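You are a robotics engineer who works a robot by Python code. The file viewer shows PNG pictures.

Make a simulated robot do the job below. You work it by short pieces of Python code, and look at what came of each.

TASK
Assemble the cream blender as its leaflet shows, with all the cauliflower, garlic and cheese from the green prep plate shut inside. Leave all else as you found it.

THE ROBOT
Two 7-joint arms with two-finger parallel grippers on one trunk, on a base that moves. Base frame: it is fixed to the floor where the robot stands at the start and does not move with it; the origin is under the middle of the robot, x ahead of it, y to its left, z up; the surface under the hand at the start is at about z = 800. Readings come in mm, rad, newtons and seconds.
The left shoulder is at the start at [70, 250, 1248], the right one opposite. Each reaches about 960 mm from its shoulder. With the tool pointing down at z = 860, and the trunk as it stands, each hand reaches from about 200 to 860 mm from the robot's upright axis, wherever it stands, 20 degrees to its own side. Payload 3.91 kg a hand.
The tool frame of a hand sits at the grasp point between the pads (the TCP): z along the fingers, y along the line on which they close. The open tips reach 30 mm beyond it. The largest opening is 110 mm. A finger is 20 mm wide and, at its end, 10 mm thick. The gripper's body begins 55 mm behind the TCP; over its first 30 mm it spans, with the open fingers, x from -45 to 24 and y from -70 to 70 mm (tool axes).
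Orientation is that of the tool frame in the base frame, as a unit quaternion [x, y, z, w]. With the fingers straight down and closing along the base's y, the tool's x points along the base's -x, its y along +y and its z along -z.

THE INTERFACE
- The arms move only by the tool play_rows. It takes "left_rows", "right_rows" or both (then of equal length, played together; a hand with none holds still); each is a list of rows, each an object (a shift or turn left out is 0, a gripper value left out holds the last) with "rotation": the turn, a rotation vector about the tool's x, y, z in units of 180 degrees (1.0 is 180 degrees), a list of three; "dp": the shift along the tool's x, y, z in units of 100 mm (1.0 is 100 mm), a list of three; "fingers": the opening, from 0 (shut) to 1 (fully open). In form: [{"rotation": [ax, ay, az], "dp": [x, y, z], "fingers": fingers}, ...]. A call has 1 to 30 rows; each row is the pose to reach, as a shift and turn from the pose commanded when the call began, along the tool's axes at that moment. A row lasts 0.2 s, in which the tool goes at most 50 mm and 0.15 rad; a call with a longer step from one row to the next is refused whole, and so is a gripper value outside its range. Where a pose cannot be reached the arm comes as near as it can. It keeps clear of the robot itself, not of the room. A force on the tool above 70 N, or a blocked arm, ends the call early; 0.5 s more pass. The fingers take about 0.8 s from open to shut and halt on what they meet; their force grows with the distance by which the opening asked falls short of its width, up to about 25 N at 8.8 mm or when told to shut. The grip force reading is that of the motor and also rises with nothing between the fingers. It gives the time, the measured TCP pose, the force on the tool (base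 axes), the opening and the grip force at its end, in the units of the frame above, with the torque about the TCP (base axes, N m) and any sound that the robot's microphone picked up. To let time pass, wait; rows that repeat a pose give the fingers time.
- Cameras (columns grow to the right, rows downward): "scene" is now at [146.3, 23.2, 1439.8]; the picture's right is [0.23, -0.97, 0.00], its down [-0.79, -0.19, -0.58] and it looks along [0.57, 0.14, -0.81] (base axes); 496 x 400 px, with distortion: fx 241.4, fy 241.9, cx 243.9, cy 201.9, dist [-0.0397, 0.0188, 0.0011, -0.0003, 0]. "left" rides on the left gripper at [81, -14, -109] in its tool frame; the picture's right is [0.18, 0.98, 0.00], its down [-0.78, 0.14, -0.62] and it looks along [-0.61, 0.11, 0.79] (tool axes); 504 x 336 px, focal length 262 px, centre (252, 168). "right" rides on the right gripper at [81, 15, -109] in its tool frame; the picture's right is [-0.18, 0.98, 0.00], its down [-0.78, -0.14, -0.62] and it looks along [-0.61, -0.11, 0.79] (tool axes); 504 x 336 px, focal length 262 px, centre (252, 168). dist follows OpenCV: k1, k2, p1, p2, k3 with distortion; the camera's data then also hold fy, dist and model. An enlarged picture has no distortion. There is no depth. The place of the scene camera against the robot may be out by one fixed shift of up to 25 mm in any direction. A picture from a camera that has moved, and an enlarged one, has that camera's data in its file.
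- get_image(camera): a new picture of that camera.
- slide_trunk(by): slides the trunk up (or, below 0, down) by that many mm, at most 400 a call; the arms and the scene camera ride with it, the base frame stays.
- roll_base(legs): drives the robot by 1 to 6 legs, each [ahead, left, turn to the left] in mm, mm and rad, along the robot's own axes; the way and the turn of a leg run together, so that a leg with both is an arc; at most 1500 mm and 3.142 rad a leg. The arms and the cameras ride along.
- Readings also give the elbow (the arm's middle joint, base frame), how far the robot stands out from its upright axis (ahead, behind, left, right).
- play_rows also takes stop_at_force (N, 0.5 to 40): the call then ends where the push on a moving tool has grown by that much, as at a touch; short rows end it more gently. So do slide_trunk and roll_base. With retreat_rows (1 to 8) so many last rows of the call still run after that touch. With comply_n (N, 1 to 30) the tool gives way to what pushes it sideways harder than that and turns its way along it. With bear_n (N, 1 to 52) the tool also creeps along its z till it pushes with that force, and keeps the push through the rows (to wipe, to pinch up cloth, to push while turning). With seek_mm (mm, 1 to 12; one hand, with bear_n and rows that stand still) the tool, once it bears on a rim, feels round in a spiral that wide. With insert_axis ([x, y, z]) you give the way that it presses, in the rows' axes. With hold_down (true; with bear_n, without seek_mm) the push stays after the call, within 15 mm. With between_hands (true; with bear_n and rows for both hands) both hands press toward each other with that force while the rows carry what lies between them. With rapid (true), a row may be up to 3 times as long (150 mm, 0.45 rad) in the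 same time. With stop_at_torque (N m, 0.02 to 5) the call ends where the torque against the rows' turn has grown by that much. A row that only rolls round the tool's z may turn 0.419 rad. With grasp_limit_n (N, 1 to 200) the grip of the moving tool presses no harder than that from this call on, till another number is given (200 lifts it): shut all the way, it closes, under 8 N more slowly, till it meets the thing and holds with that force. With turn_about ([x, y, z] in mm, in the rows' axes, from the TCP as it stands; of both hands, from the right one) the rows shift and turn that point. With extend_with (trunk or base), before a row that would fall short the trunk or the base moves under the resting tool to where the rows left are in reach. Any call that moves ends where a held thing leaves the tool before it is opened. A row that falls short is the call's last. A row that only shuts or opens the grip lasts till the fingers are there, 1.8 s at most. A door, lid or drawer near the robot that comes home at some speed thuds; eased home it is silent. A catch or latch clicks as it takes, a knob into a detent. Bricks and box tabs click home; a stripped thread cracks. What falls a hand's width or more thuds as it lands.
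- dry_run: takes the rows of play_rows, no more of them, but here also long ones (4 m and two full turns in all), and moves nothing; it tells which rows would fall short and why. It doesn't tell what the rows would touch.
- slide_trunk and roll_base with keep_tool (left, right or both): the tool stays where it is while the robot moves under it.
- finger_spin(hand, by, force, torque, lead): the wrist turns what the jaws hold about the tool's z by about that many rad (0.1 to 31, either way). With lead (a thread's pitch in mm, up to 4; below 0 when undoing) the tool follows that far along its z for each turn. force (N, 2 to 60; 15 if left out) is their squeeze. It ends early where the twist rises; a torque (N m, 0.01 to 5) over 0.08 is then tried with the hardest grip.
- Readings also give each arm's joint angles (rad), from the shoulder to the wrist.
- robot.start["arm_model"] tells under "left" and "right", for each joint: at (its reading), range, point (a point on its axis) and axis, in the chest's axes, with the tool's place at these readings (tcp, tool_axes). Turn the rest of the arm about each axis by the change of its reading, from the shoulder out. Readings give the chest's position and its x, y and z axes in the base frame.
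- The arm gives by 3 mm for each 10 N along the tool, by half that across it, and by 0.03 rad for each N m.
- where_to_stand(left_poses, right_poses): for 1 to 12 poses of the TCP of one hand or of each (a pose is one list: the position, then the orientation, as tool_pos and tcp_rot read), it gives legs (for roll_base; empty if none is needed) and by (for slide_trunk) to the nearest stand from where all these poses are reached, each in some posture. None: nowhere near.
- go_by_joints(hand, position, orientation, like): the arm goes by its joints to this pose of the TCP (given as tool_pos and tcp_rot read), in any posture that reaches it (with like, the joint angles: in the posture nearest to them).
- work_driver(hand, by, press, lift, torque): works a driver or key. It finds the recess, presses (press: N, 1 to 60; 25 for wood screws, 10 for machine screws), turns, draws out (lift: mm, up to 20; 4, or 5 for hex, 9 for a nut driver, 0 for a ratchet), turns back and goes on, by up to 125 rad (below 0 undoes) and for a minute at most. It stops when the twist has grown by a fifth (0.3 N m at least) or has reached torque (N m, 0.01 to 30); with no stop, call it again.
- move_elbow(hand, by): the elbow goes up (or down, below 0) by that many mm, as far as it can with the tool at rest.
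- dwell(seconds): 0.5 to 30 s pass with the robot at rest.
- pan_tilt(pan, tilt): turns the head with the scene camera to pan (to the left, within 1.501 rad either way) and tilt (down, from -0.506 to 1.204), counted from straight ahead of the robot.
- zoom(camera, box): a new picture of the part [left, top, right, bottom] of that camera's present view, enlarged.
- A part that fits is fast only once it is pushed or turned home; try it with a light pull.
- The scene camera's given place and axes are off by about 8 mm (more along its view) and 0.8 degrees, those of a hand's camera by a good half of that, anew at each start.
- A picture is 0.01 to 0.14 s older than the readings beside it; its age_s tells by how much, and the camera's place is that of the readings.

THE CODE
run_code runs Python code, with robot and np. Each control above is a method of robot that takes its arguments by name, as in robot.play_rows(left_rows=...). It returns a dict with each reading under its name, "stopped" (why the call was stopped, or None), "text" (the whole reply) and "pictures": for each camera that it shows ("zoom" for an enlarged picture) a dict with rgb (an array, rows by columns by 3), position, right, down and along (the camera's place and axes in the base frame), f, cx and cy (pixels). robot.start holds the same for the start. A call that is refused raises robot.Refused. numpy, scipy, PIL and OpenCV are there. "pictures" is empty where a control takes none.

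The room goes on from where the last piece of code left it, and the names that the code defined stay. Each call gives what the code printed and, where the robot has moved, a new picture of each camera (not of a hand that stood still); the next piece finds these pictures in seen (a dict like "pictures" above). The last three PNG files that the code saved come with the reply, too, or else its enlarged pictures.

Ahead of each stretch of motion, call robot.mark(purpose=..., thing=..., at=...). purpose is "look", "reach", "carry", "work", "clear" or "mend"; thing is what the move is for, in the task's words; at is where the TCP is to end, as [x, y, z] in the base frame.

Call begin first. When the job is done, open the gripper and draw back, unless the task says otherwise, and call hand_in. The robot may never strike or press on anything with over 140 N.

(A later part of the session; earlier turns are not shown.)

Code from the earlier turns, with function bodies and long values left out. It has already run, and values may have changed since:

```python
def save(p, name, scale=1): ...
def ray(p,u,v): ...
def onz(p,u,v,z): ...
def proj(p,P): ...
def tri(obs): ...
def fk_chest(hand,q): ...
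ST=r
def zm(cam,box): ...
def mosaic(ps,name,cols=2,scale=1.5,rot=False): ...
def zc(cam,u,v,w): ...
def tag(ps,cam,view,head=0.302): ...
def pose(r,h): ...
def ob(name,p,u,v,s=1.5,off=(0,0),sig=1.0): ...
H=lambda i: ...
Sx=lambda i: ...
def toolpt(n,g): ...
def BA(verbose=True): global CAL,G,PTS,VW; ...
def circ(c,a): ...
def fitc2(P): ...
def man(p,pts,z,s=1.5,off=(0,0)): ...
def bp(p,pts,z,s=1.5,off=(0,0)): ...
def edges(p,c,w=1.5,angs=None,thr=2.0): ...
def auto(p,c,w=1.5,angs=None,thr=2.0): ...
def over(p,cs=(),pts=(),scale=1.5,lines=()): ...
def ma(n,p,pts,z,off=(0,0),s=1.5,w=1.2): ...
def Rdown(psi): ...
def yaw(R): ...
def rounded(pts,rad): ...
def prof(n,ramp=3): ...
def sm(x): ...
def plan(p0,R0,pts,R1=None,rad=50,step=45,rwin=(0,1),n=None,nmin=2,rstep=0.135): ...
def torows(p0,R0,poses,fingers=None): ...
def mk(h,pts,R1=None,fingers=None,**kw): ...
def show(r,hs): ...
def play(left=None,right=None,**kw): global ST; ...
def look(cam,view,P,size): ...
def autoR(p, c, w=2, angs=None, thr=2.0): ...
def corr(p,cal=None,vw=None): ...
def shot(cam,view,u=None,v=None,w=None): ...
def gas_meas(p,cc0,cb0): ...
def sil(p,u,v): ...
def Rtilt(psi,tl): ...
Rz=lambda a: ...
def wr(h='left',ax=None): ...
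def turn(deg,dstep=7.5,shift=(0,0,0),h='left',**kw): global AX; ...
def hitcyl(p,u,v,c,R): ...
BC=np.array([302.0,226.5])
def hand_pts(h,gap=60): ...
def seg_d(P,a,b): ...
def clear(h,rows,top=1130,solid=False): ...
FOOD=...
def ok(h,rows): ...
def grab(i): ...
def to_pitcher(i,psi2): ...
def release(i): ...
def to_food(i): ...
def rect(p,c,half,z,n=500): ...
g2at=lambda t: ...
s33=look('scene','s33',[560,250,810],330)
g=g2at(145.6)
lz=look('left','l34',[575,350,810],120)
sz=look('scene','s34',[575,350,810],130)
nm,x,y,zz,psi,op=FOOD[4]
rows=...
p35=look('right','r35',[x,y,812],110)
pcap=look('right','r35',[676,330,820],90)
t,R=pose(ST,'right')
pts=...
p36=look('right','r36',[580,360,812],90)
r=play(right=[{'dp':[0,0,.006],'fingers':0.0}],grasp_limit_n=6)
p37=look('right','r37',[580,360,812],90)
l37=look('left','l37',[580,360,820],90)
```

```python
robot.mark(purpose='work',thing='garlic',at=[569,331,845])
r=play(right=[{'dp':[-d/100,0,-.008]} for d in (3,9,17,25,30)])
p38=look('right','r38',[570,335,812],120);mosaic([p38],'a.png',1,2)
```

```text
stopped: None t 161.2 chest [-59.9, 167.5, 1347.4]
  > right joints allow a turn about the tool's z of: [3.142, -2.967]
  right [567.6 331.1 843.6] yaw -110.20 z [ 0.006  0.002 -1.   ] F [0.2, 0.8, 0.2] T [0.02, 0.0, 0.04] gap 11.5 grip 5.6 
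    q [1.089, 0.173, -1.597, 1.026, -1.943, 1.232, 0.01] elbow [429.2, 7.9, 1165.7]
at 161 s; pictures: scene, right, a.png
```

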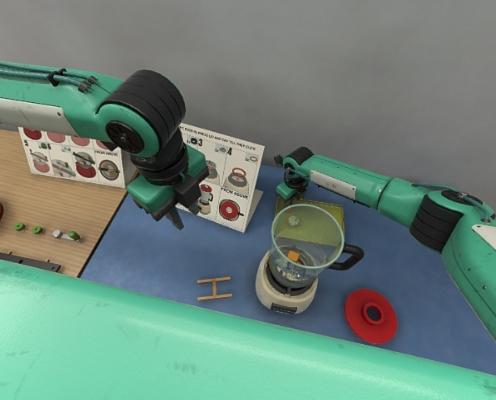

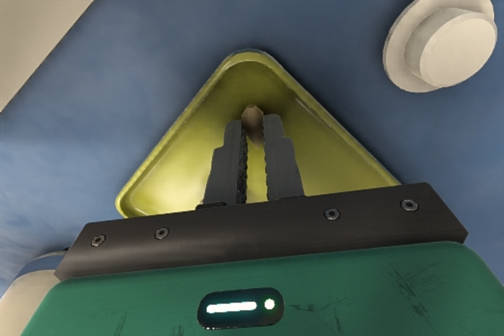

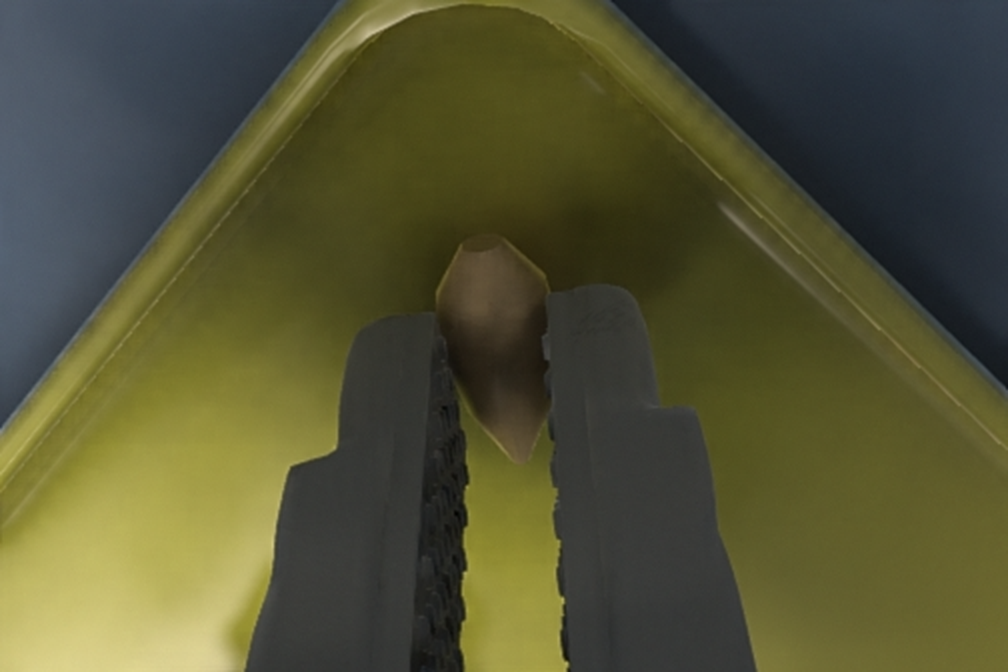

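```python
robot.mark(purpose='reach',thing='garlic',at=[569,335,835.5])
r=play(right=[{'fingers':.21},{'dp':[.015,0,.025]},{'dp':[.035,0,.06]},{'dp':[.045,0,.08]}])
r=play(right=[{'fingers':0.0}],grasp_limit_n=8)
assert 12.8<r['right_finger_gap']<18
robot.mark(purpose='carry',thing='garlic',at=[302,226.5,1086])
t,R=pose(ST,'right')
rows=mk('right',[[t[0]+3,t[1]-8,930],[580,290,1205],[*BC,1198],[*BC,1086]],Rdown(-80),rad=[45,135,55],rwin=(.4,.88),step=48)
assert clear('right',rows)['leaflet']>=25
r=play(right=ok('right',rows))
assert r['stopped'] is None and 10<r['right_finger_gap']<18
release(4)
p39=shot('right','r39',256,75,150)
FOOD[3]=('cauliflower',513.4,285.4,840,-60,.54)
r=to_food(3)
p40=shot('right','r40')
mosaic([p39],'b.png',1,2);mosaic([over(p40,[[513.4,285.4,817,20]],scale=2)],'a.png',1,1)
```

```text
stopped: None t 162.5 chest [-59.9, 167.8, 1347.4]
  > right joints allow a turn about the tool's z of: [3.142, -2.967]
  right [570.  334.9 835.1] yaw -110.20 z [ 0.004  0.001 -1.   ] F [-0.6, 0.4, 0.0] T [0.01, 0.01, 0.02] gap 23.3 grip 0.1 
    q [1.08, 0.148, -1.599, 0.977, -1.939, 1.22, -0.012] elbow [422.2, 15.6, 1161.5]
stopped: None t 163.7 chest [-60.0, 167.6, 1347.4]
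  > left_mean force: [-0.29, 0.11, -0.25]
  > right_mean force: [-0.03, 0.16, 0.09]
  > right joints allow a turn about the tool's z of: [3.142, -2.967]
  right [570.1 335.2 834.9] yaw -110.20 z [ 0.004 -0.002 -1.   ] F [0.3, -0.6, 0.8] T [0.01, 0.01, 0.01] gap 14.5 grip 7.2 
    q [1.082, 0.145, -1.599, 0.97, -1.937, 1.223, -0.016] elbow [424.3, 18.6, 1160.1]
18 {'pitcher': 9, 'handle': 37, 'leaflet': 26} every row is in reach
stopped: None t 167.7 chest [-60.8, 166.5, 1348.2]
  > right joints allow a turn about the tool's z of: [2.793, -3.316]
  right [ 301.6  222.3 1086.1] yaw -79.86 z [-0.004  0.008 -1.   ] F [0.2, -0.2, 0.3] T [-0.05, -0.02, -0.01] gap 14.5 grip 6.0 
    q [1.297, 0.497, -1.532, 2.286, -1.819, 1.649, 0.332] elbow [461.2, -112.0, 1251.9]
stopped: None t 168.3 chest [-60.9, 166.5, 1348.2]
  > left_mean force: [-0.43, 0.13, -0.39]
  > right_mean force: [0.09, -0.23, -0.22]
  > right joints allow a turn about the tool's z of: [2.793, -3.316]
  right [ 301.6  222.7 1086.5] yaw -79.86 z [-0.005  0.007 -1.   ] F [-0.2, 0.9, -0.4] T [-0.03, -0.01, 0.02] gap 30.1 grip 0.1 
    q [1.297, 0.496, -1.532, 2.286, -1.817, 1.649, 0.332] elbow [460.6, -113.9, 1249.8]
16 {'pitcher': 12, 'handle': 45, 'leaflet': 30} every row is in reach
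stopped: None t 171.9 chest [-60.3, 166.9, 1348.0]
  > right joints allow a turn about the tool's z of: [4.189, -2.269]
  right [515.7 286.  872.4] yaw -60.00 z [ 0.002 -0.001 -1.   ] F [0.0, -0.2, 0.0] T [0.0, -0.01, -0.02] gap 59.1 grip 0.0 
    q [1.101, 0.347, -1.621, 1.389, -1.986, 1.295, -0.677] elbow [437.0, -63.2, 1174.0]
at 172 s; pictures: scene, right, b.png, a.png
```

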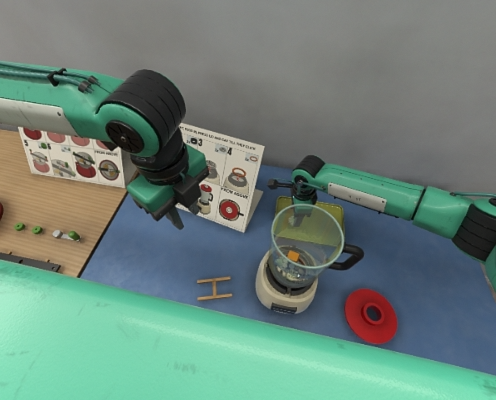

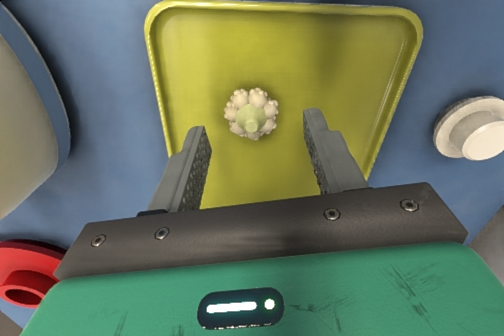

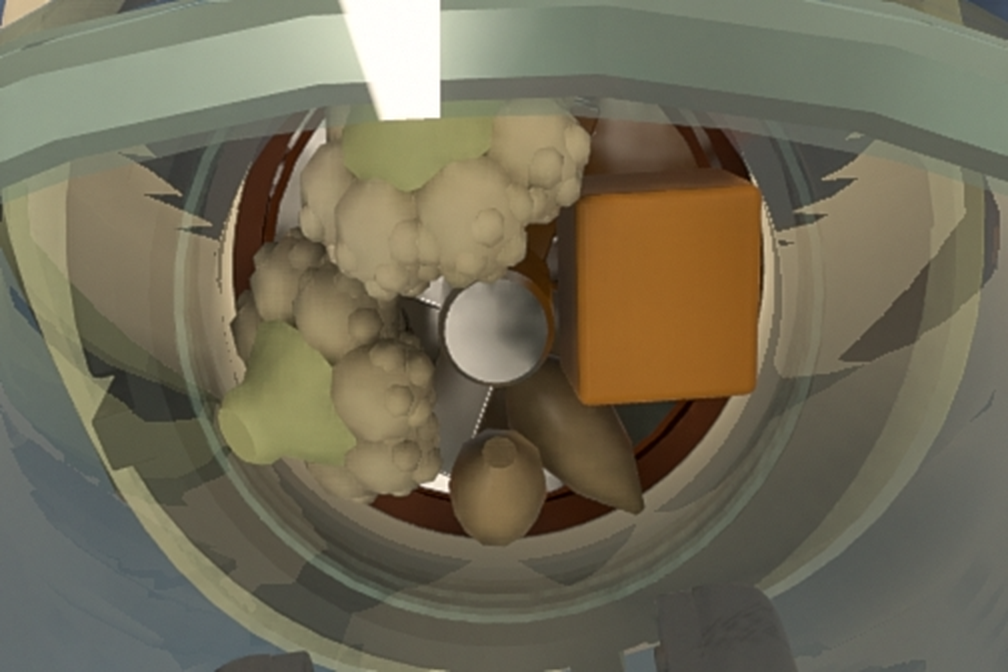

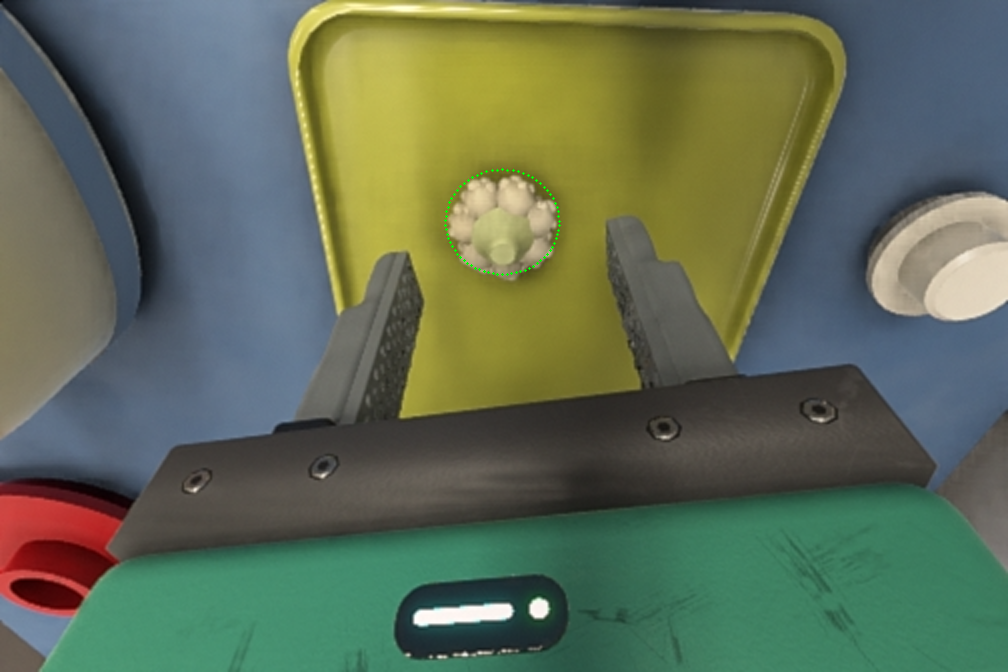

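```python
r=grab(3)
assert 30<r['right_finger_gap']<44
r=to_pitcher(3,-25)
assert r['stopped'] is None and 30<r['right_finger_gap']<44
release(3)
p41=shot('right','r41',256,75,150);p41f=shot('right','r41',262,150,390)
t,R=pose(ST,'right')
robot.mark(purpose='reach',thing='blender lid',at=[340.5,-19,847])
rows=mk('right',[[t[0],t[1],1200],[440,-20,1205],[345,-19,950],[340.5,-19,882]],Rdown(5),rad=[55,120,55],rwin=(.1,.5),step=48)
for k,rw in enumerate(rows):
    if k>=6: rw['fingers']=.72
r=play(right=ok('right',rows),grasp_limit_n=200)
p42=look('right','r42',[340.5,-19,820],240);s42=look('scene','s42',[302,226,1050],300)
print(auto(p42,[340.5,-19,835,27.5],3),auto(p42,[340.5,-19,835,20],3),auto(p42,[340.5,-19,816,70],3))
mosaic([s42],'b.png',1,2);mosaic([over(p42,[[340.5,-19,835,27.5],[340.5,-19,816,70]],scale=2.5)],'a.png',1,1)
```

```text
stopped: None t 173.0 chest [-60.4, 166.9, 1348.0]
  > right joints allow a turn about the tool's z of: [4.189, -2.269]
  right [513.3 286.8 841.6] yaw -60.00 z [ 0.002 -0.001 -1.   ] F [-0.8, -0.2, -1.0] T [0.02, -0.01, -0.01] gap 59.1 grip 0.1 
    q [1.063, 0.325, -1.637, 1.328, -2.009, 1.246, -0.696] elbow [430.5, -55.4, 1158.6]
stopped: None t 174.9 chest [-60.7, 166.8, 1348.0]
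  > left_mean force: [-0.05, 0.06, 0.03]
  > right_mean force: [-0.14, 0.18, 0.52]
  > right joints allow a turn about the tool's z of: [4.189, -2.269]
  right [513.  286.9 841.7] yaw -60.00 z [ 0.003 -0.002 -1.   ] F [0.1, 0.5, 0.6] T [-0.02, -0.03, 0.02] gap 37.6 grip 6.2 
    q [1.065, 0.323, -1.639, 1.328, -2.009, 1.248, -0.696] elbow [428.6, -56.1, 1160.2]
16 {'pitcher': 9, 'handle': 26, 'leaflet': 29} every row is in reach
stopped: None t 178.5 chest [-59.6, 168.9, 1348.3]
  > right joints allow a turn about the tool's z of: [3.665, -2.443]
  right [ 302.8  225.3 1084.8] yaw -25.07 z [-0.003  0.003 -1.   ] F [1.2, 0.4, -0.5] T [-0.01, 0.01, -0.02] gap 37.4 grip 6.6 
    q [1.321, 0.489, -1.557, 2.278, -1.808, 1.632, -0.621] elbow [463.2, -109.6, 1260.3]
stopped: None t 179.1 chest [-59.7, 169.0, 1348.3]
  > left_mean force: [-0.08, -0.2, -0.09]
  > right_mean force: [0.13, -0.06, 0.26]
  > right joints allow a turn about the tool's z of: [3.665, -2.443]
  right [ 302.9  225.8 1085.2] yaw -25.07 z [-0.004  0.001 -1.   ] F [-0.1, -1.1, -0.2] T [0.0, 0.03, 0.0] gap 53.5 grip 0.0 
    q [1.321, 0.487, -1.557, 2.276, -1.806, 1.634, -0.621] elbow [460.5, -107.7, 1256.4]
17 {'pitcher': 13, 'handle': 25, 'leaflet': 246} every row is in reach
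stopped: None t 183.1 chest [-60.0, 166.2, 1347.2]
  > right joints allow a turn about the tool's z of: [5.76, -1.396]
  right [339.7 -20.9 880.9] yaw 5.04 z [ 0.004  0.002 -1.   ] F [0.3, 0.5, 0.9] T [-0.01, 0.01, 0.02] gap 79.6 grip 0.1 
    q [0.82, 1.169, -1.651, 2.222, -2.321, 1.176, -1.702] elbow [302.7, -356.3, 1226.5]
(array([340.342, -18.642, 835.   ,  27.846]), 0.07, 120) (array([340.475, -18.607, 835.   ,  20.06 ]), 0.0, 120) (array([340.38 , -18.545, 816.   ,  70.77 ]), 0.09, 98)
at 183 s; pictures: scene, right, b.png, a.png
```

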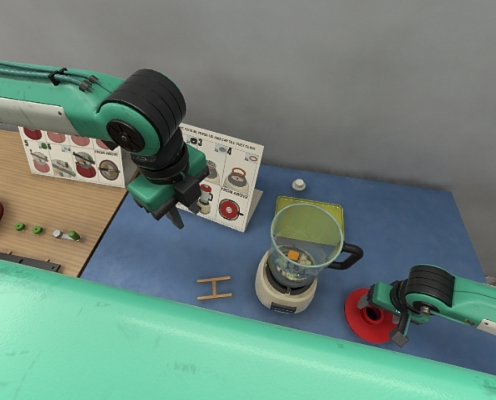

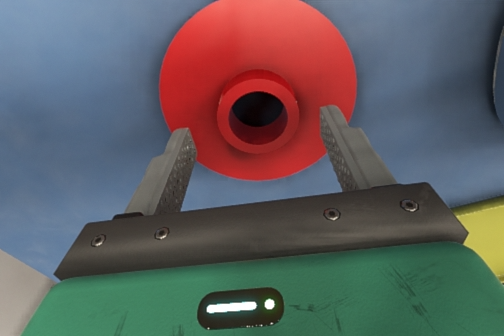

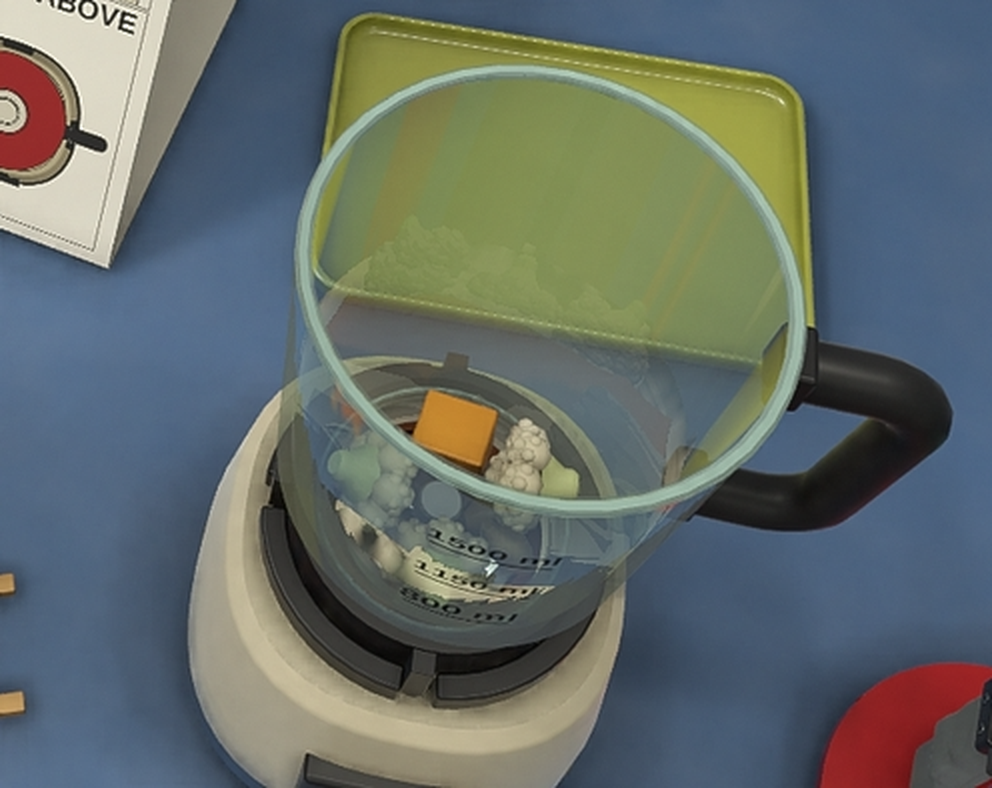

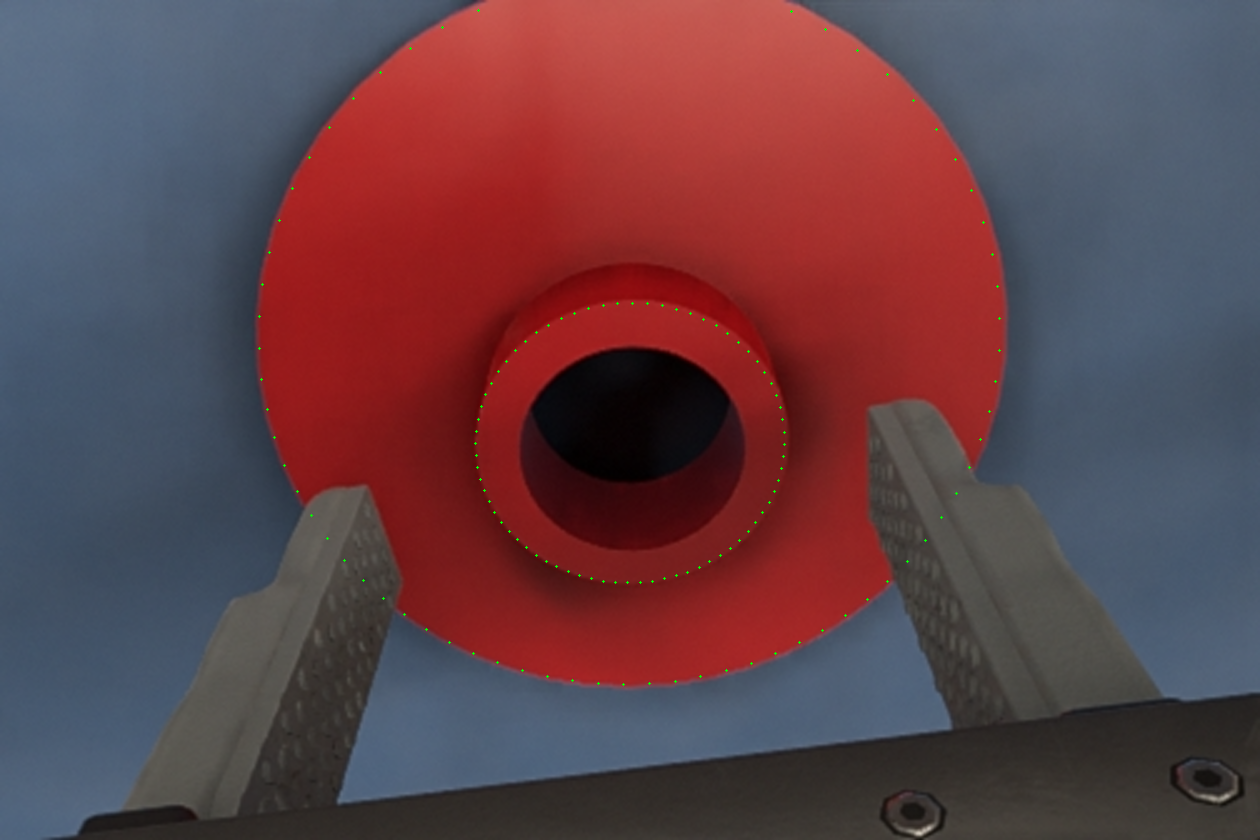

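```python
rimS=man(s42,[(294,260),(345,128),(520,65),(700,125),(808,320),(750,465),(590,518),(440,482),(330,375)],1129,2);print(rimS)
r=play(right=mk('right',[[340,-18.6,868],[340,-18.6,848.3]],Rdown(5),rad=6,step=9),stop_at_force=3)
r=play(right=[{'fingers':0.0}])
assert 52<r['right_finger_gap']<57
t,R=pose(ST,'right');zl=t[2]-800;Rl=R.copy()
p43=shot('right','r43',256,105,330)
robot.mark(purpose='carry',thing='blender lid',at=[302,226.5,1165])
_hp=hand_pts
def hand_pts(h,gap=60): return np.r_[_hp(h,gap),[[70*np.cos(a),70*np.sin(a),zl] for a in np.arange(0,6.28,.2)]]
rows=mk('right',[[t[0]+3,t[1]-3,930],[440,-30,1235],[*BC,1228],[*BC,1141+zl]],Rz(0)@R,rad=[50,100,35],step=46)
assert clear('right',rows)['handle']>15
r=play(right=ok('right',rows));hand_pts=_hp
p44=shot('right','r44',256,105,330);s44=look('scene','s44',[302,226,1135],210);l44=shot('left','l44')
mosaic([s44],'b.png',1,2.5);mosaic([p44],'a.png',1,2.5)
```

```text
(array([ 302.748,  225.823, 1129.   ,   68.937]), 0.12849377156112496)
stopped: None t 185.5 chest [-59.8, 165.9, 1348.2]
  > right joints allow a turn about the tool's z of: [5.585, -1.396]
  right [341.  -18.  849.2] yaw 5.04 z [ 0.004  0.002 -1.   ] F [0.8, -1.4, -0.3] T [-0.02, 0.01, -0.02] gap 79.6 grip 0.1 
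    q [0.798, 1.117, -1.688, 2.143, -2.365, 1.124, -1.688] elbow [310.9, -345.3, 1211.2]
stopped: None t 186.6 chest [-59.9, 165.9, 1348.2]
  > left_mean force: [-0.05, -0.12, -0.19]
  > right_mean force: [0.25, -0.56, 1.87]
  > right joints allow a turn about the tool's z of: [5.585, -1.396]
  right [340.8 -18.1 849.4] yaw 5.04 z [ 0.002  0.    -1.   ] F [-0.1, 0.1, 2.6] T [0.14, -0.13, -0.04] gap 53.4 grip 25.0 
    q [0.799, 1.117, -1.688, 2.143, -2.361, 1.127, -1.688] elbow [312.2, -346.7, 1212.8]
18 {'pitcher': 9, 'handle': 30, 'leaflet': 255} every row is in reach
stopped: None t 191.0 chest [-59.8, 168.1, 1349.4]
  > right joints allow a turn about the tool's z of: [4.014, -1.745]
  right [ 303.7  228.  1190.9] yaw 5.04 z [ 0.002  0.    -1.   ] F [0.9, -0.5, -1.6] T [-0.01, 0.01, -0.01] gap 53.4 grip 24.5 
    q [1.504, 0.463, -1.4, 2.286, -1.525, 1.719, -1.103] elbow [476.1, -93.7, 1325.8]
at 191 s; pictures: scene, right, b.png, a.png
```

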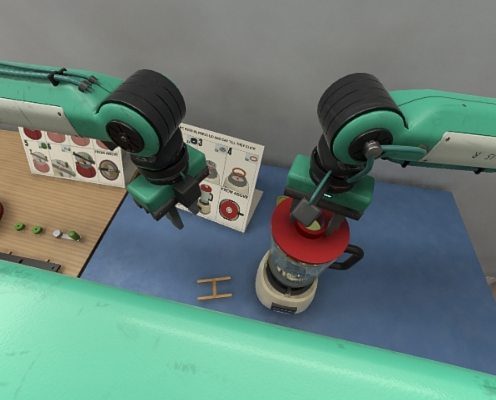

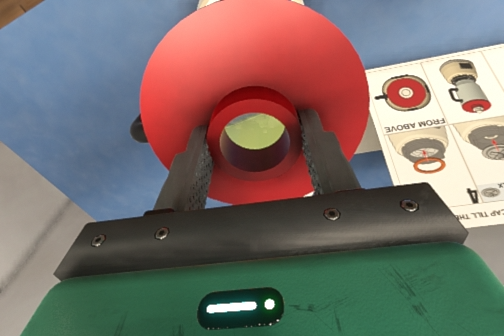

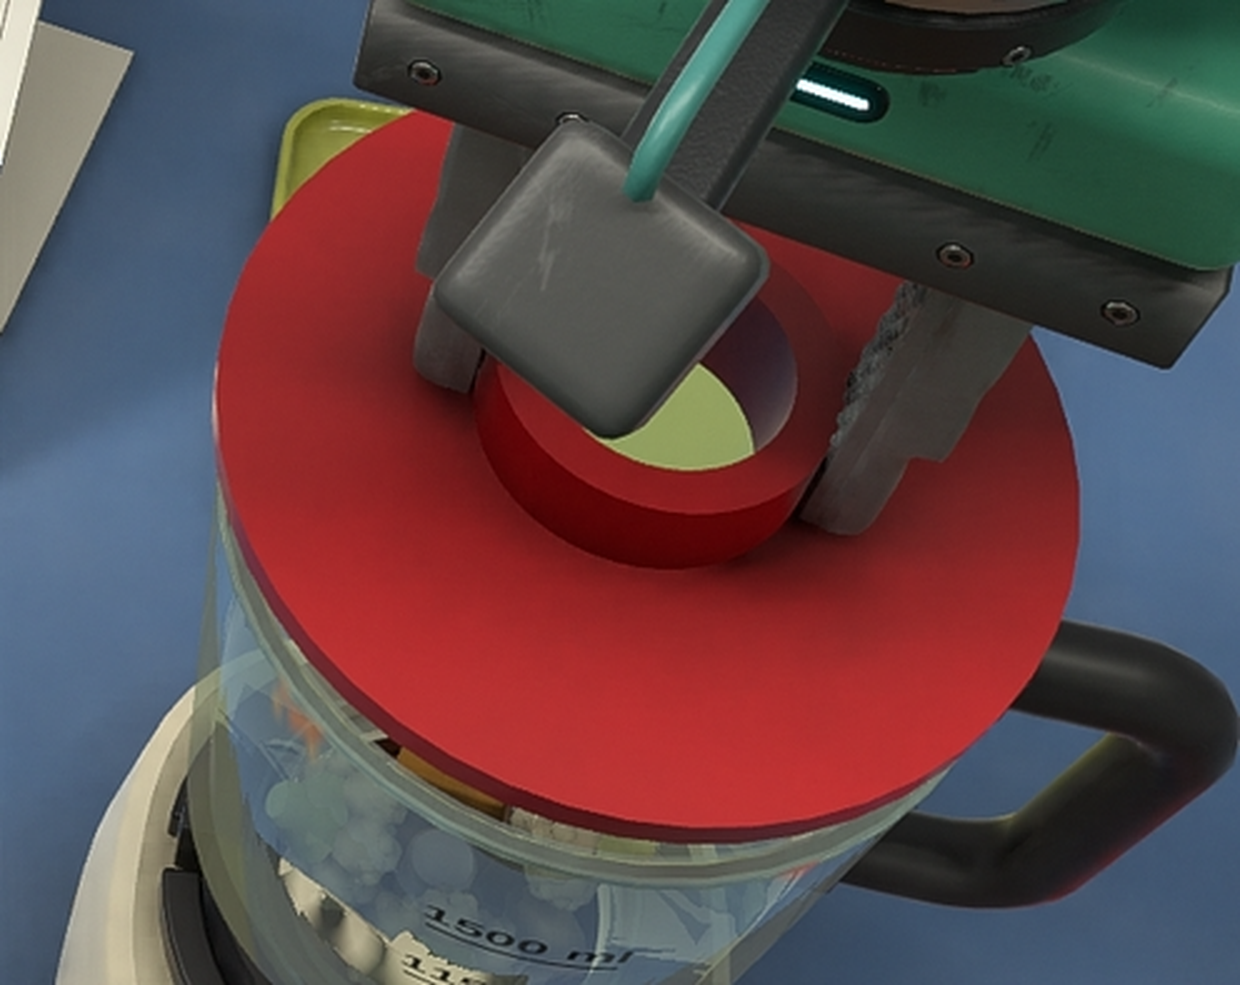

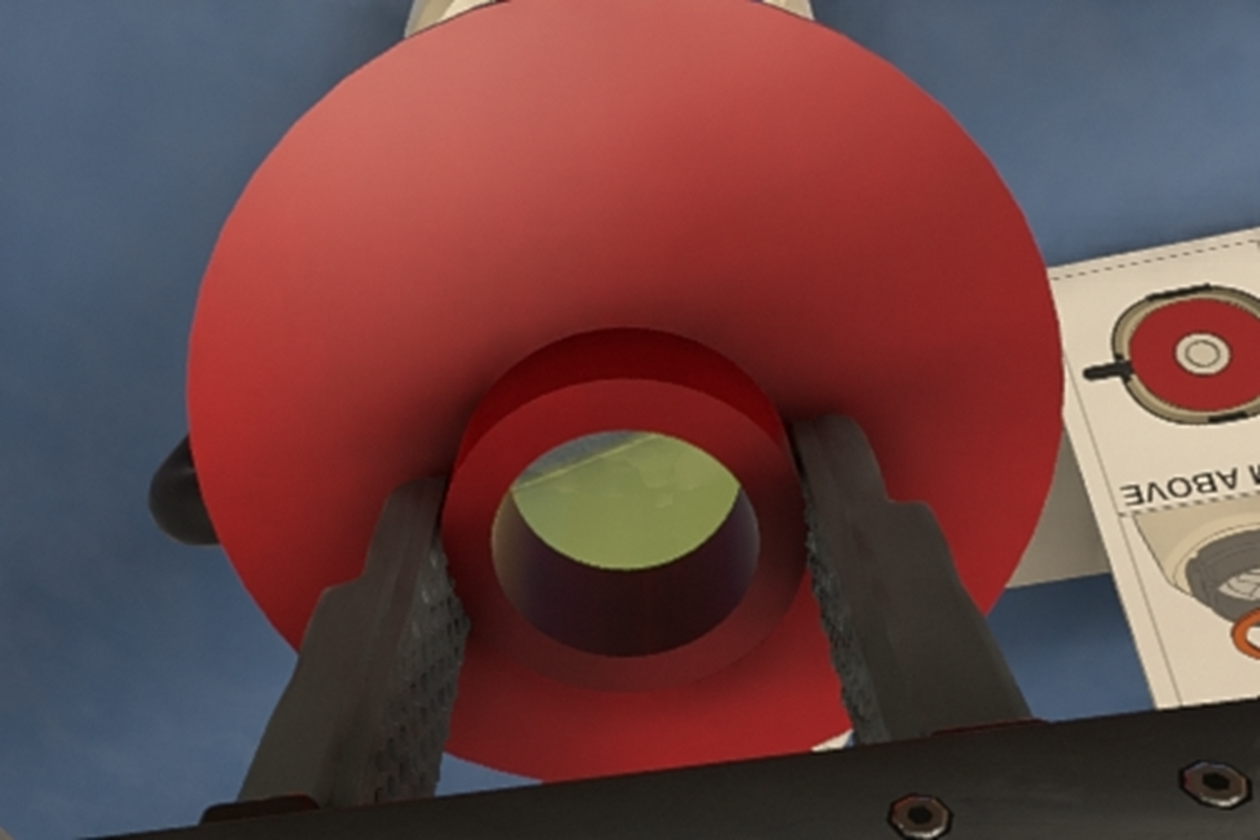

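```python
t,R=pose(ST,'right')
print('lid hand',autoR(p44,[t[0],t[1],t[2]-31.5,70.2],3,np.r_[70:150:3,210:300:3]))
lp=[(217,400),(270,225),(400,118),(265,580),(420,745),(700,828),(950,765),(1080,520),(1040,345)]
for zz in (1158,1161,1164): print('lid S',man(s44,lp,zz,2.5))
rp=[(213,470),(262,640),(380,770),(520,853),(690,887),(830,857),(920,800)]
for zz in (1129,1132): print('rim S44',man(s44,rp,zz,2.5),'S42',man(s42,[(294,260),(345,128),(520,65),(700,125),(808,320),(750,465),(590,518),(440,482),(330,375)],zz,2))
print('static',bp(s44,[(163,870)],935,2.5),bp(s42,[(262,507)],935,2),s44['position'],s42['position'])
print('rim by right cam',autoR(p41f,[302,226,1129,68.3],2.5,np.arange(60,250,3)),autoR(p41f,[302,226,1129,63.6],2.5,np.arange(60,250,3)))
mosaic([over(p41f,[[302,226,1129,68.3],[302,226,1129,63.6]],[[301,227,957]],scale=2.5)],'a.png',1,1)
mosaic([over(s44,[rimS[0]],scale=2.5)],'b.png',1,1)
```

```text
lid hand (array([ 302.665,  227.832, 1159.266,   70.2  ]), 0.07, 56)
lid S (array([ 301.768,  227.037, 1158.   ,   70.331]), 0.137271440707039)
lid S (array([ 299.826,  227.033, 1161.   ,   69.773]), 0.13581605077874315)
lid S (array([ 297.883,  227.029, 1164.   ,   69.214]), 0.1343559352614676)
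rim S44 (array([ 305.877,  226.057, 1129.   ,   70.476]), 0.08144115300962085) S42 (array([ 302.748,  225.823, 1129.   ,   68.937]), 0.12849377156112496)
rim S44 (array([ 304.039,  226.061, 1132.   ,   69.954]), 0.08093359581611992) S42 (array([ 300.928,  225.816, 1132.   ,   68.428]), 0.1294282455757383)
static [[276.218 283.107 935.   ]] [[276.359 283.021 935.   ]] [  69.9  228.4 1539.5] [  69.2  226.6 1539.4]
rim by right cam (array([ 303.14 ,  227.428, 1128.784,   68.3  ]), 0.17, 54) (array([ 300.827,  227.869, 1132.977,   63.6  ]), 0.06, 51)
at 191 s; pictures: a.png, b.png
```

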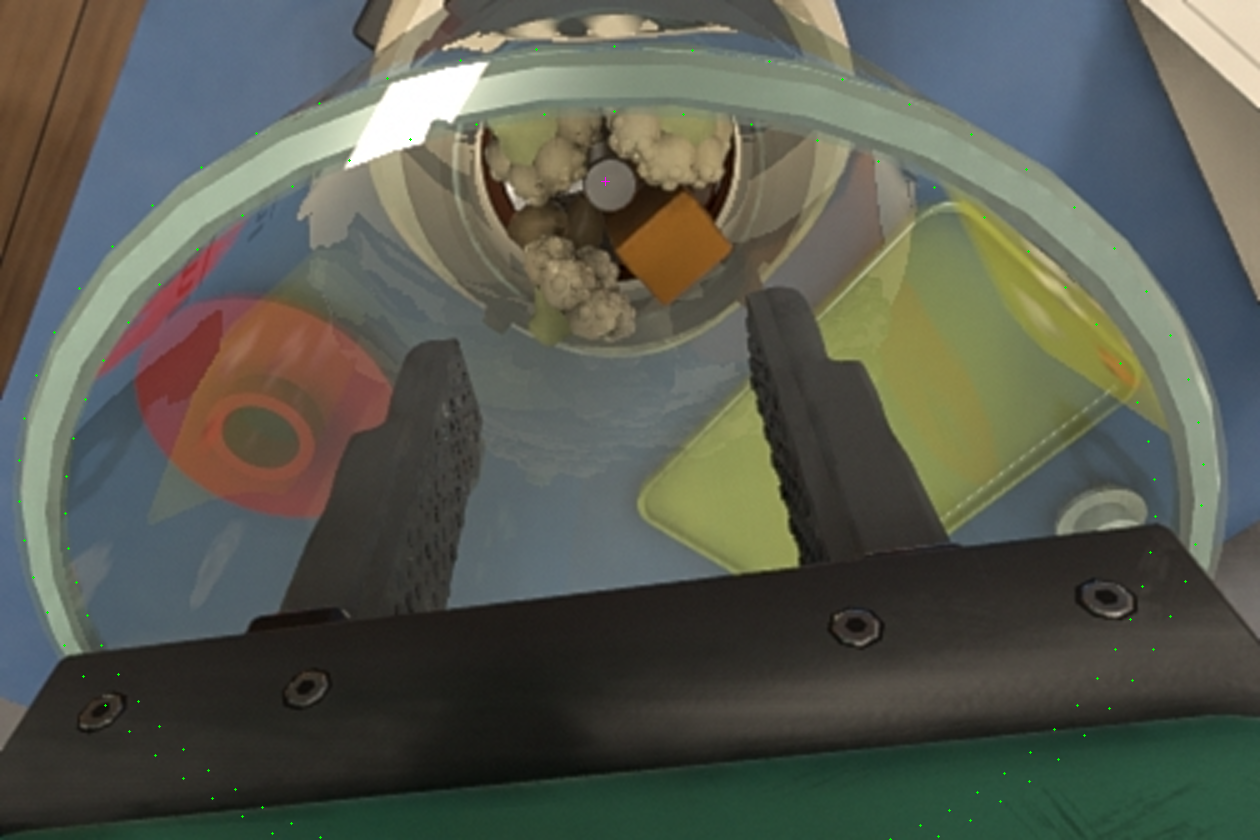

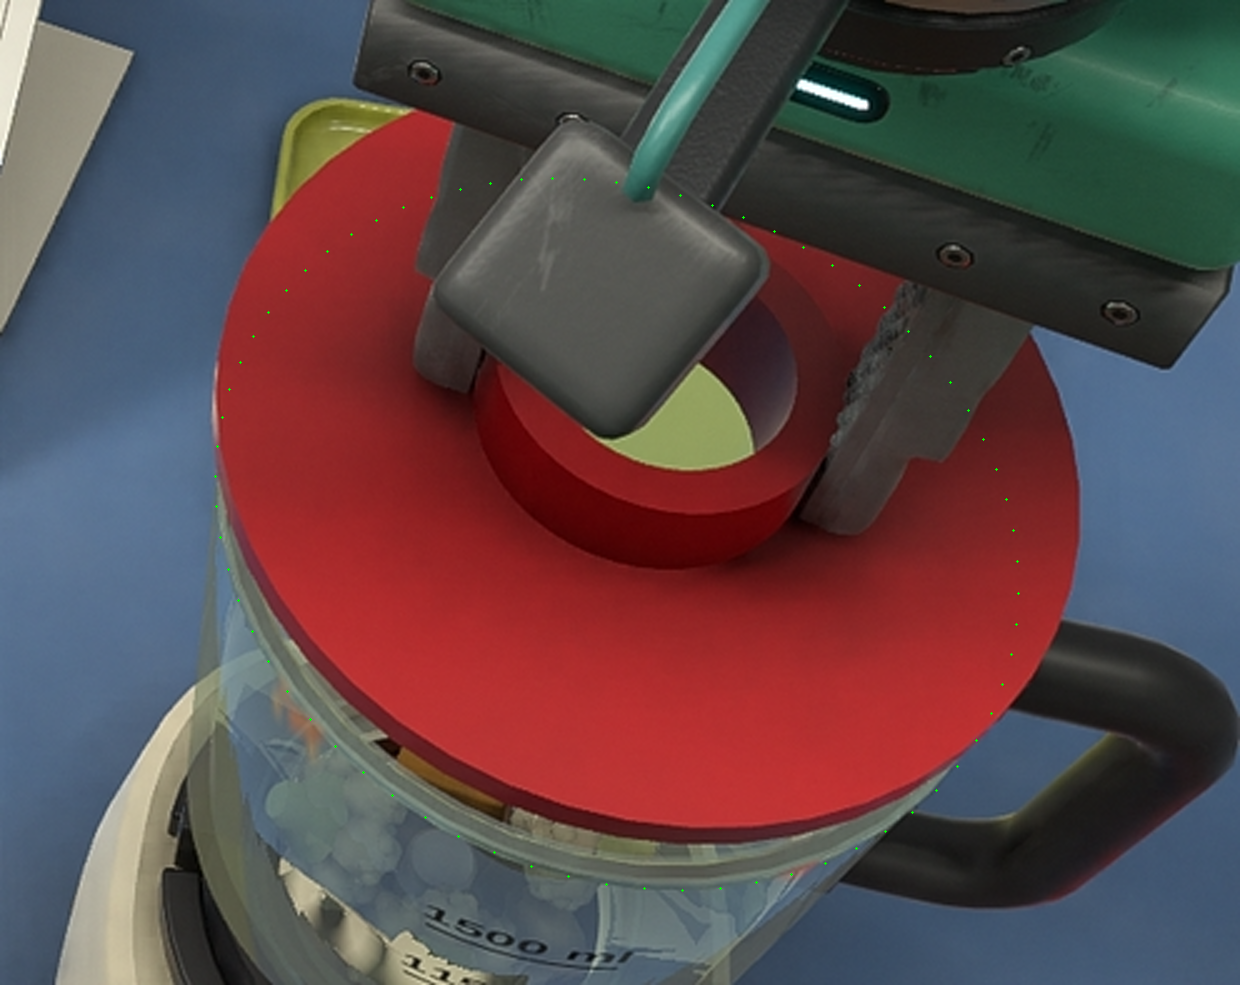

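```python
t,R=pose(ST,'right');c=t+[0.4,-1.0,0]
r=play(right=mk('right',[c+[0,0,-6],c+[0,0,-28]],None,rad=3,step=4),stop_at_force=5)
s45=look('scene','s45',[302,226,1135],210);mosaic([over(s45,[rimS[0]],scale=2.5)],'b.png',1,1)
```

```text
stopped: stopped in row 8 (right hand): the force on the tool changed by as much as was asked; the commanded pose now lies on the row's line, as far along as the tool got t 193.1 chest [-60.0, 168.4, 1349.3]
  > right joints allow a turn about the tool's z of: [4.014, -1.745]
  > stopped in row 8 (right hand): the force on the tool changed by as much as was asked; the commanded pose now lies on the row's line, as far along as the tool got
  right [ 303.2  226.3 1172.9] yaw 5.04 z [ 0.002  0.    -1.   ] F [-0.9, 0.6, 0.7] T [0.03, -0.03, -0.02] gap 53.4 grip 24.9 
    q [1.473, 0.471, -1.428, 2.293, -1.576, 1.702, -1.11] elbow [471.7, -101.5, 1313.9]
at 193 s; pictures: scene, right, b.png
```

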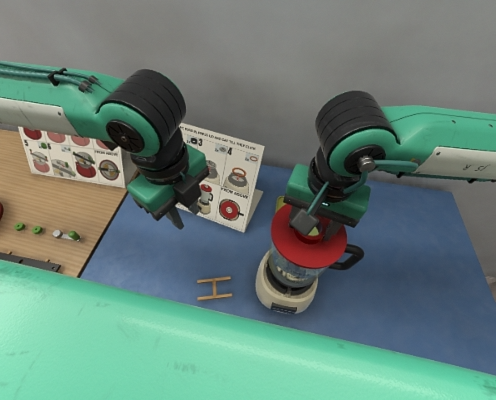

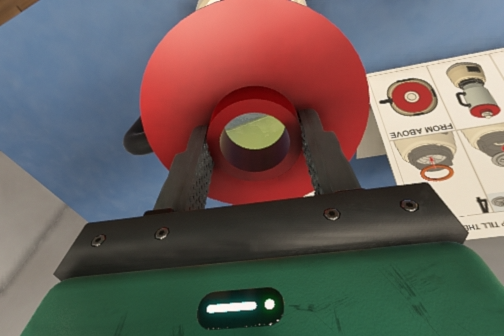

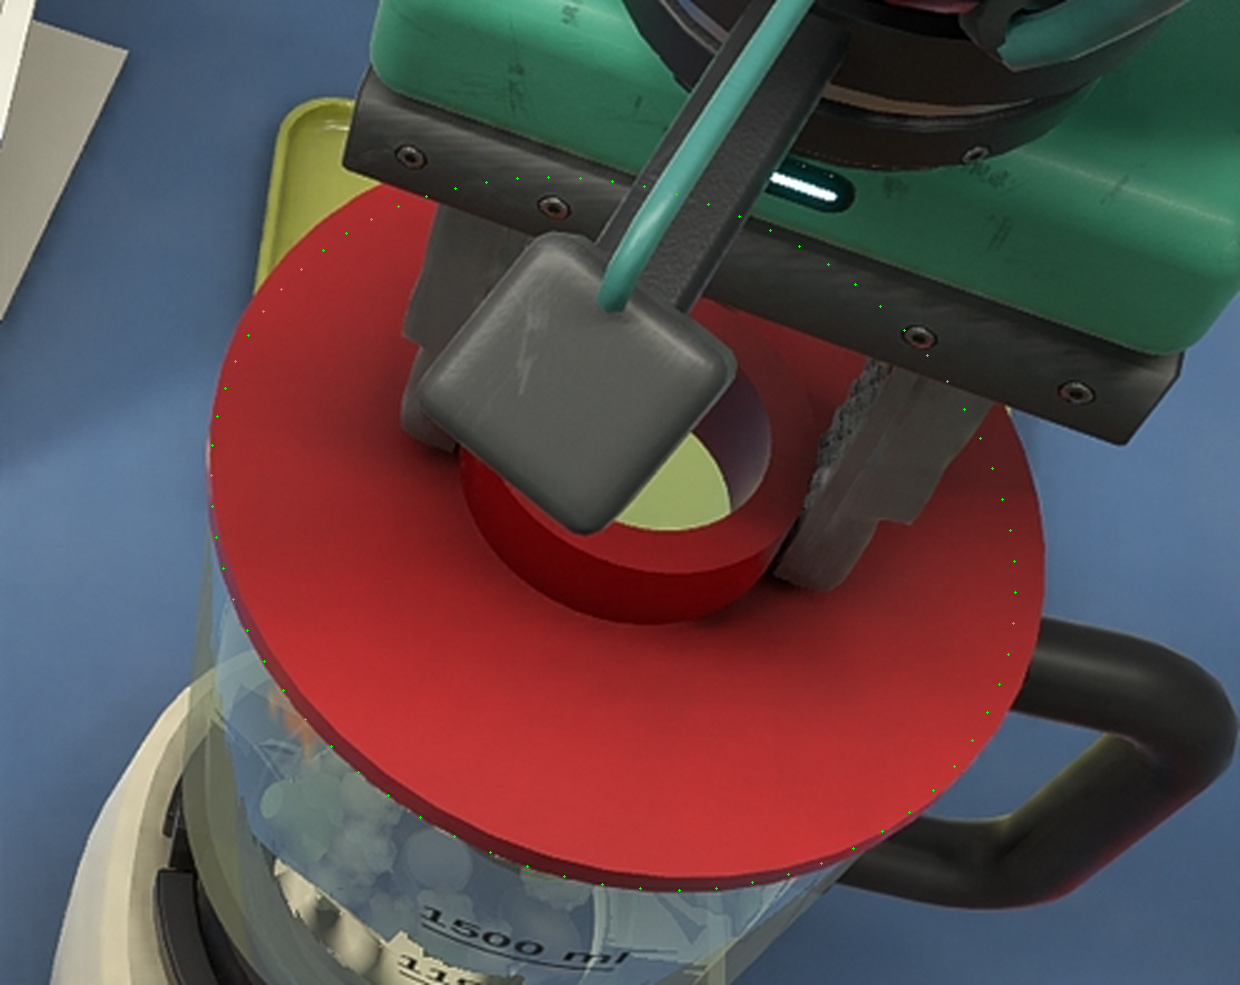

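```python
robot.mark(purpose='work',thing='blender lid',at=[303,226.3,1167])
r=play(right=[{}]*5,bear_n=35)
s46=look('scene','s46',[302,226,1135],210);mosaic([over(s46,[rimS[0]],scale=2.5)],'b.png',1,1)
```

```text
stopped: None t 194.4 chest [-61.2, 167.4, 1346.6]
  > left_mean force: [-0.01, 0.21, -0.25]
  > right_mean force: [1.35, 0.84, 24.52]
  > right joints allow a turn about the tool's z of: [4.014, -1.745]
  > heard: snap
  right [ 302.9  228.1 1169.3] yaw 5.16 z [ 0.002  0.    -1.   ] F [-0.1, -0.3, 35.9] T [-0.1, 0.08, 0.11] gap 53.8 grip 25.7 
    q [1.466, 0.471, -1.433, 2.29, -1.587, 1.702, -1.117] elbow [476.1, -101.2, 1312.1]
at 194 s; pictures: scene, b.png
```

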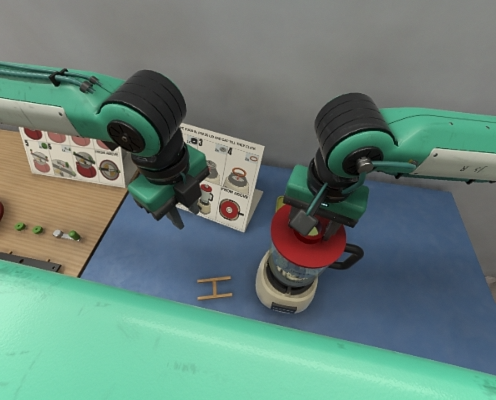

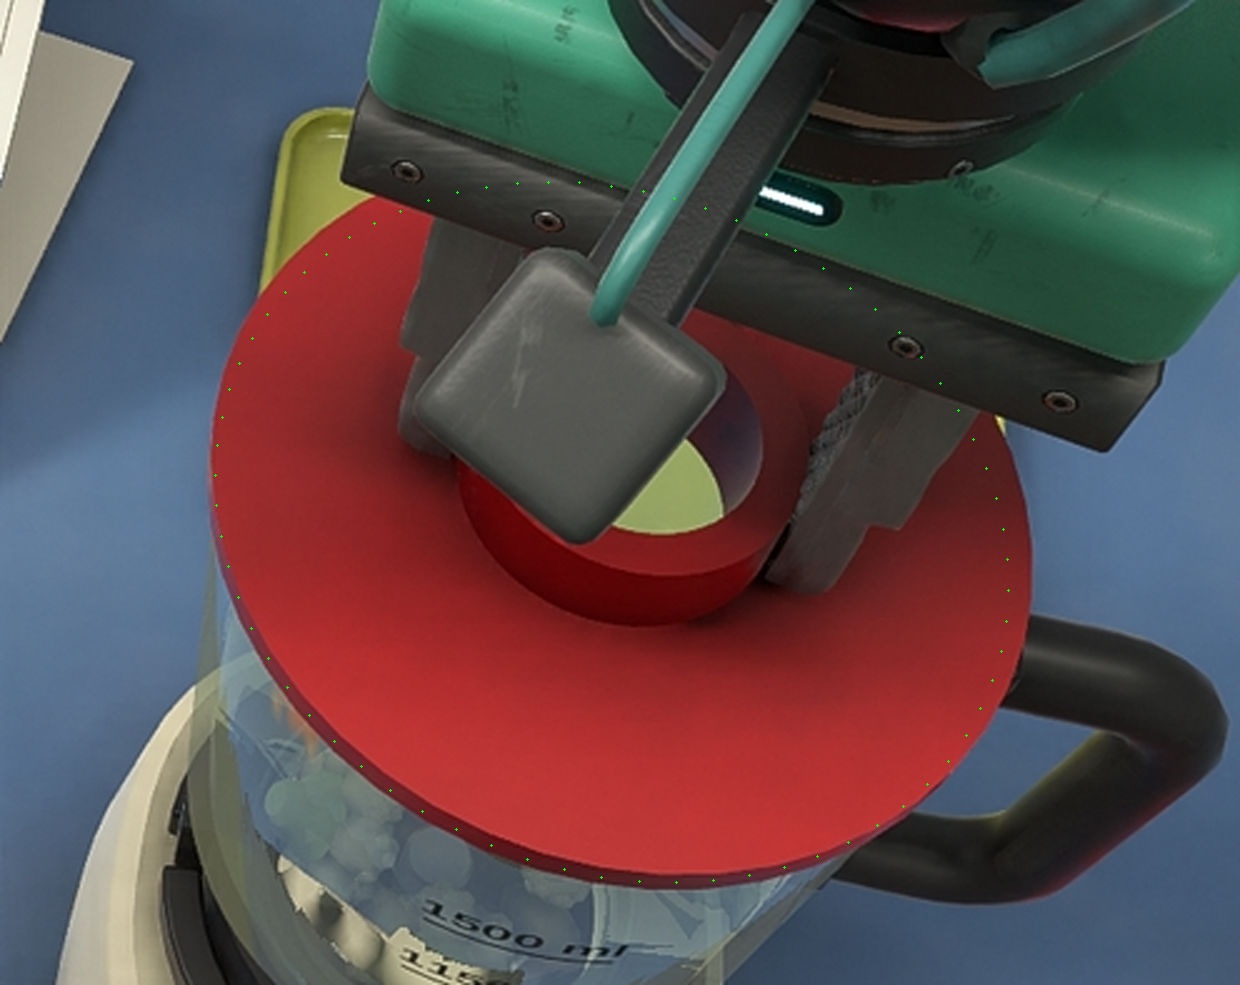

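```python
r=play(right=[{'dp':[0,0,-.04]},{'dp':[0,0,-.08]},{'dp':[0,0,-.10]}])
Fz=r['right_wrist_force'][2];d=(Fz+6.5)*0.3
if d>0.5: r=play(right=[{'dp':[0,0,-d/100]}]*3)
```

```text
stopped: None t 195.2 chest [-60.8, 167.8, 1346.4]
  > right joints allow a turn about the tool's z of: [4.014, -1.745]
  right [ 302.9  228.  1169.4] yaw 5.16 z [ 0.  0. -1.] F [0.0, 1.5, 5.0] T [0.06, -0.08, 0.13] gap 53.8 grip 24.4 
    q [1.468, 0.471, -1.429, 2.293, -1.583, 1.702, -1.114] elbow [476.1, -101.2, 1312.1]
stopped: None t 195.9 chest [-58.6, 167.5, 1347.9]
  > left_mean force: [0.31, 0.7, -0.06]
  > right_mean force: [-0.35, 1.29, -3.44]
  > right joints allow a turn about the tool's z of: [4.014, -1.745]
  right [ 303.   227.7 1169.5] yaw 5.16 z [ 0.  0. -1.] F [-1.0, 1.6, -4.7] T [0.09, -0.03, 0.13] gap 53.5 grip 24.7 
    q [1.468, 0.471, -1.429, 2.297, -1.583, 1.702, -1.11] elbow [476.1, -101.2, 1312.1]
at 196 s; pictures: scene
```

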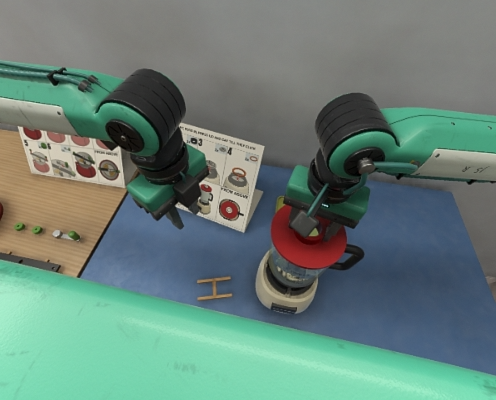

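```python
LIDC=pose(ST,'right')[0]+[-1.0,-0.2,-13.5];print(LIDC)
robot.mark(purpose='clear',thing='blender lid',at=[303,228,1215])
r=play(right=[{'fingers':0.62}])
assert r['right_finger_gap']>62
bx,by,bh=ST['robot x, y, heading'];O=np.array([bx,by,0]);TH=0.22
CAP=np.array([676.5,329.8,0])
pre=O+Rz(-np.degrees(TH))@(CAP-O);print(pre)
t,R=pose(ST,'right')
robot.mark(purpose='reach',thing='blender cap',at=[676.5,329.8,846])
rows=mk('right',[[t[0],t[1],1228],[500,195,1222],[pre[0]-8,pre[1],1010],[pre[0],pre[1],885]],Rdown(-3),rad=[35,90,80],rwin=(.15,.8),step=48)
for k,rw in enumerate(rows):
    if k>=5: rw['fingers']=.52
r=play(right=ok('right',rows))
def arm_clear(E,W,Sh):
    e=np.array([np.cos(np.radians(-72)),np.sin(np.radians(-72))])
    P=np.r_[circ([*BC,1138,70],np.arange(0,6.3,.1)),circ([*BC,1156,28],np.arange(0,6.3,.3)),[[*(BC+k*e),1112] for k in (70,90,110,125)]]
    return seg_d(P,Sh,E).min(),seg_d(P,E,W).min()
rot=lambda P:O+Rz(np.degrees(TH))@(np.array(P)-O)
Sh=np.array([77,-52,1348.]);E=np.array(r['right_elbow']);W=np.array(r['right_tool_pos'])+[0,0,190]
print('now',arm_clear(E,W,Sh),'after turn and descent',arm_clear(rot(E)+[-8,12,-18],rot(W)-[0,0,40],rot(Sh)),'garlic pick was',arm_clear([418,45,1164],[579,360,1034],Sh))
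s47=look('scene','s47',[302,226,1100],260);mosaic([s47],'b.png',1,2);mosaic([over(pcap,[[676.5,329.8,829,15],[676.5,329.8,813,25]],scale=2)],'a.png',1,1)
```

```text
[ 302.   227.5 1156. ]
stopped: None t 197.4 chest [-59.3, 167.5, 1347.1]
  > left_mean force: [0.09, -0.09, 0.21]
  > right_mean force: [0.14, 0.77, -0.67]
  > right joints allow a turn about the tool's z of: [4.014, -1.745]
  right [ 302.5  225.9 1170.2] yaw 5.16 z [ 0.  0. -1.] F [0.0, -0.9, 1.1] T [-0.06, 0.04, 0.01] gap 68.7 grip 0.3 
    q [1.468, 0.473, -1.429, 2.299, -1.583, 1.702, -1.11] elbow [473.6, -100.4, 1310.3]
[693.891 164.861   0.   ]
17 {'pitcher': 25, 'handle': 43, 'leaflet': 205} every row is in reach
stopped: None t 201.4 chest [-59.7, 167.6, 1347.5]
  > right joints allow a turn about the tool's z of: [5.236, -0.698]
  right [695.5 163.5 884.9] yaw -3.32 z [-0.    -0.002 -1.   ] F [-0.4, -0.1, 0.0] T [-0.02, 0.0, 0.03] gap 57.6 grip 0.0 
    q [1.175, 0.424, -1.567, 0.944, -1.78, 1.23, -2.225] elbow [449.1, -88.3, 1205.2]
now (np.float64(227.04301936588845), np.float64(224.22910297146703)) after turn and descent (np.float64(150.34939433065148), np.float64(175.51420303670687)) garlic pick was (np.float64(109.0334632693268), np.float64(105.95415936130024))
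at 201 s; pictures: scene, right, b.png, a.png
```

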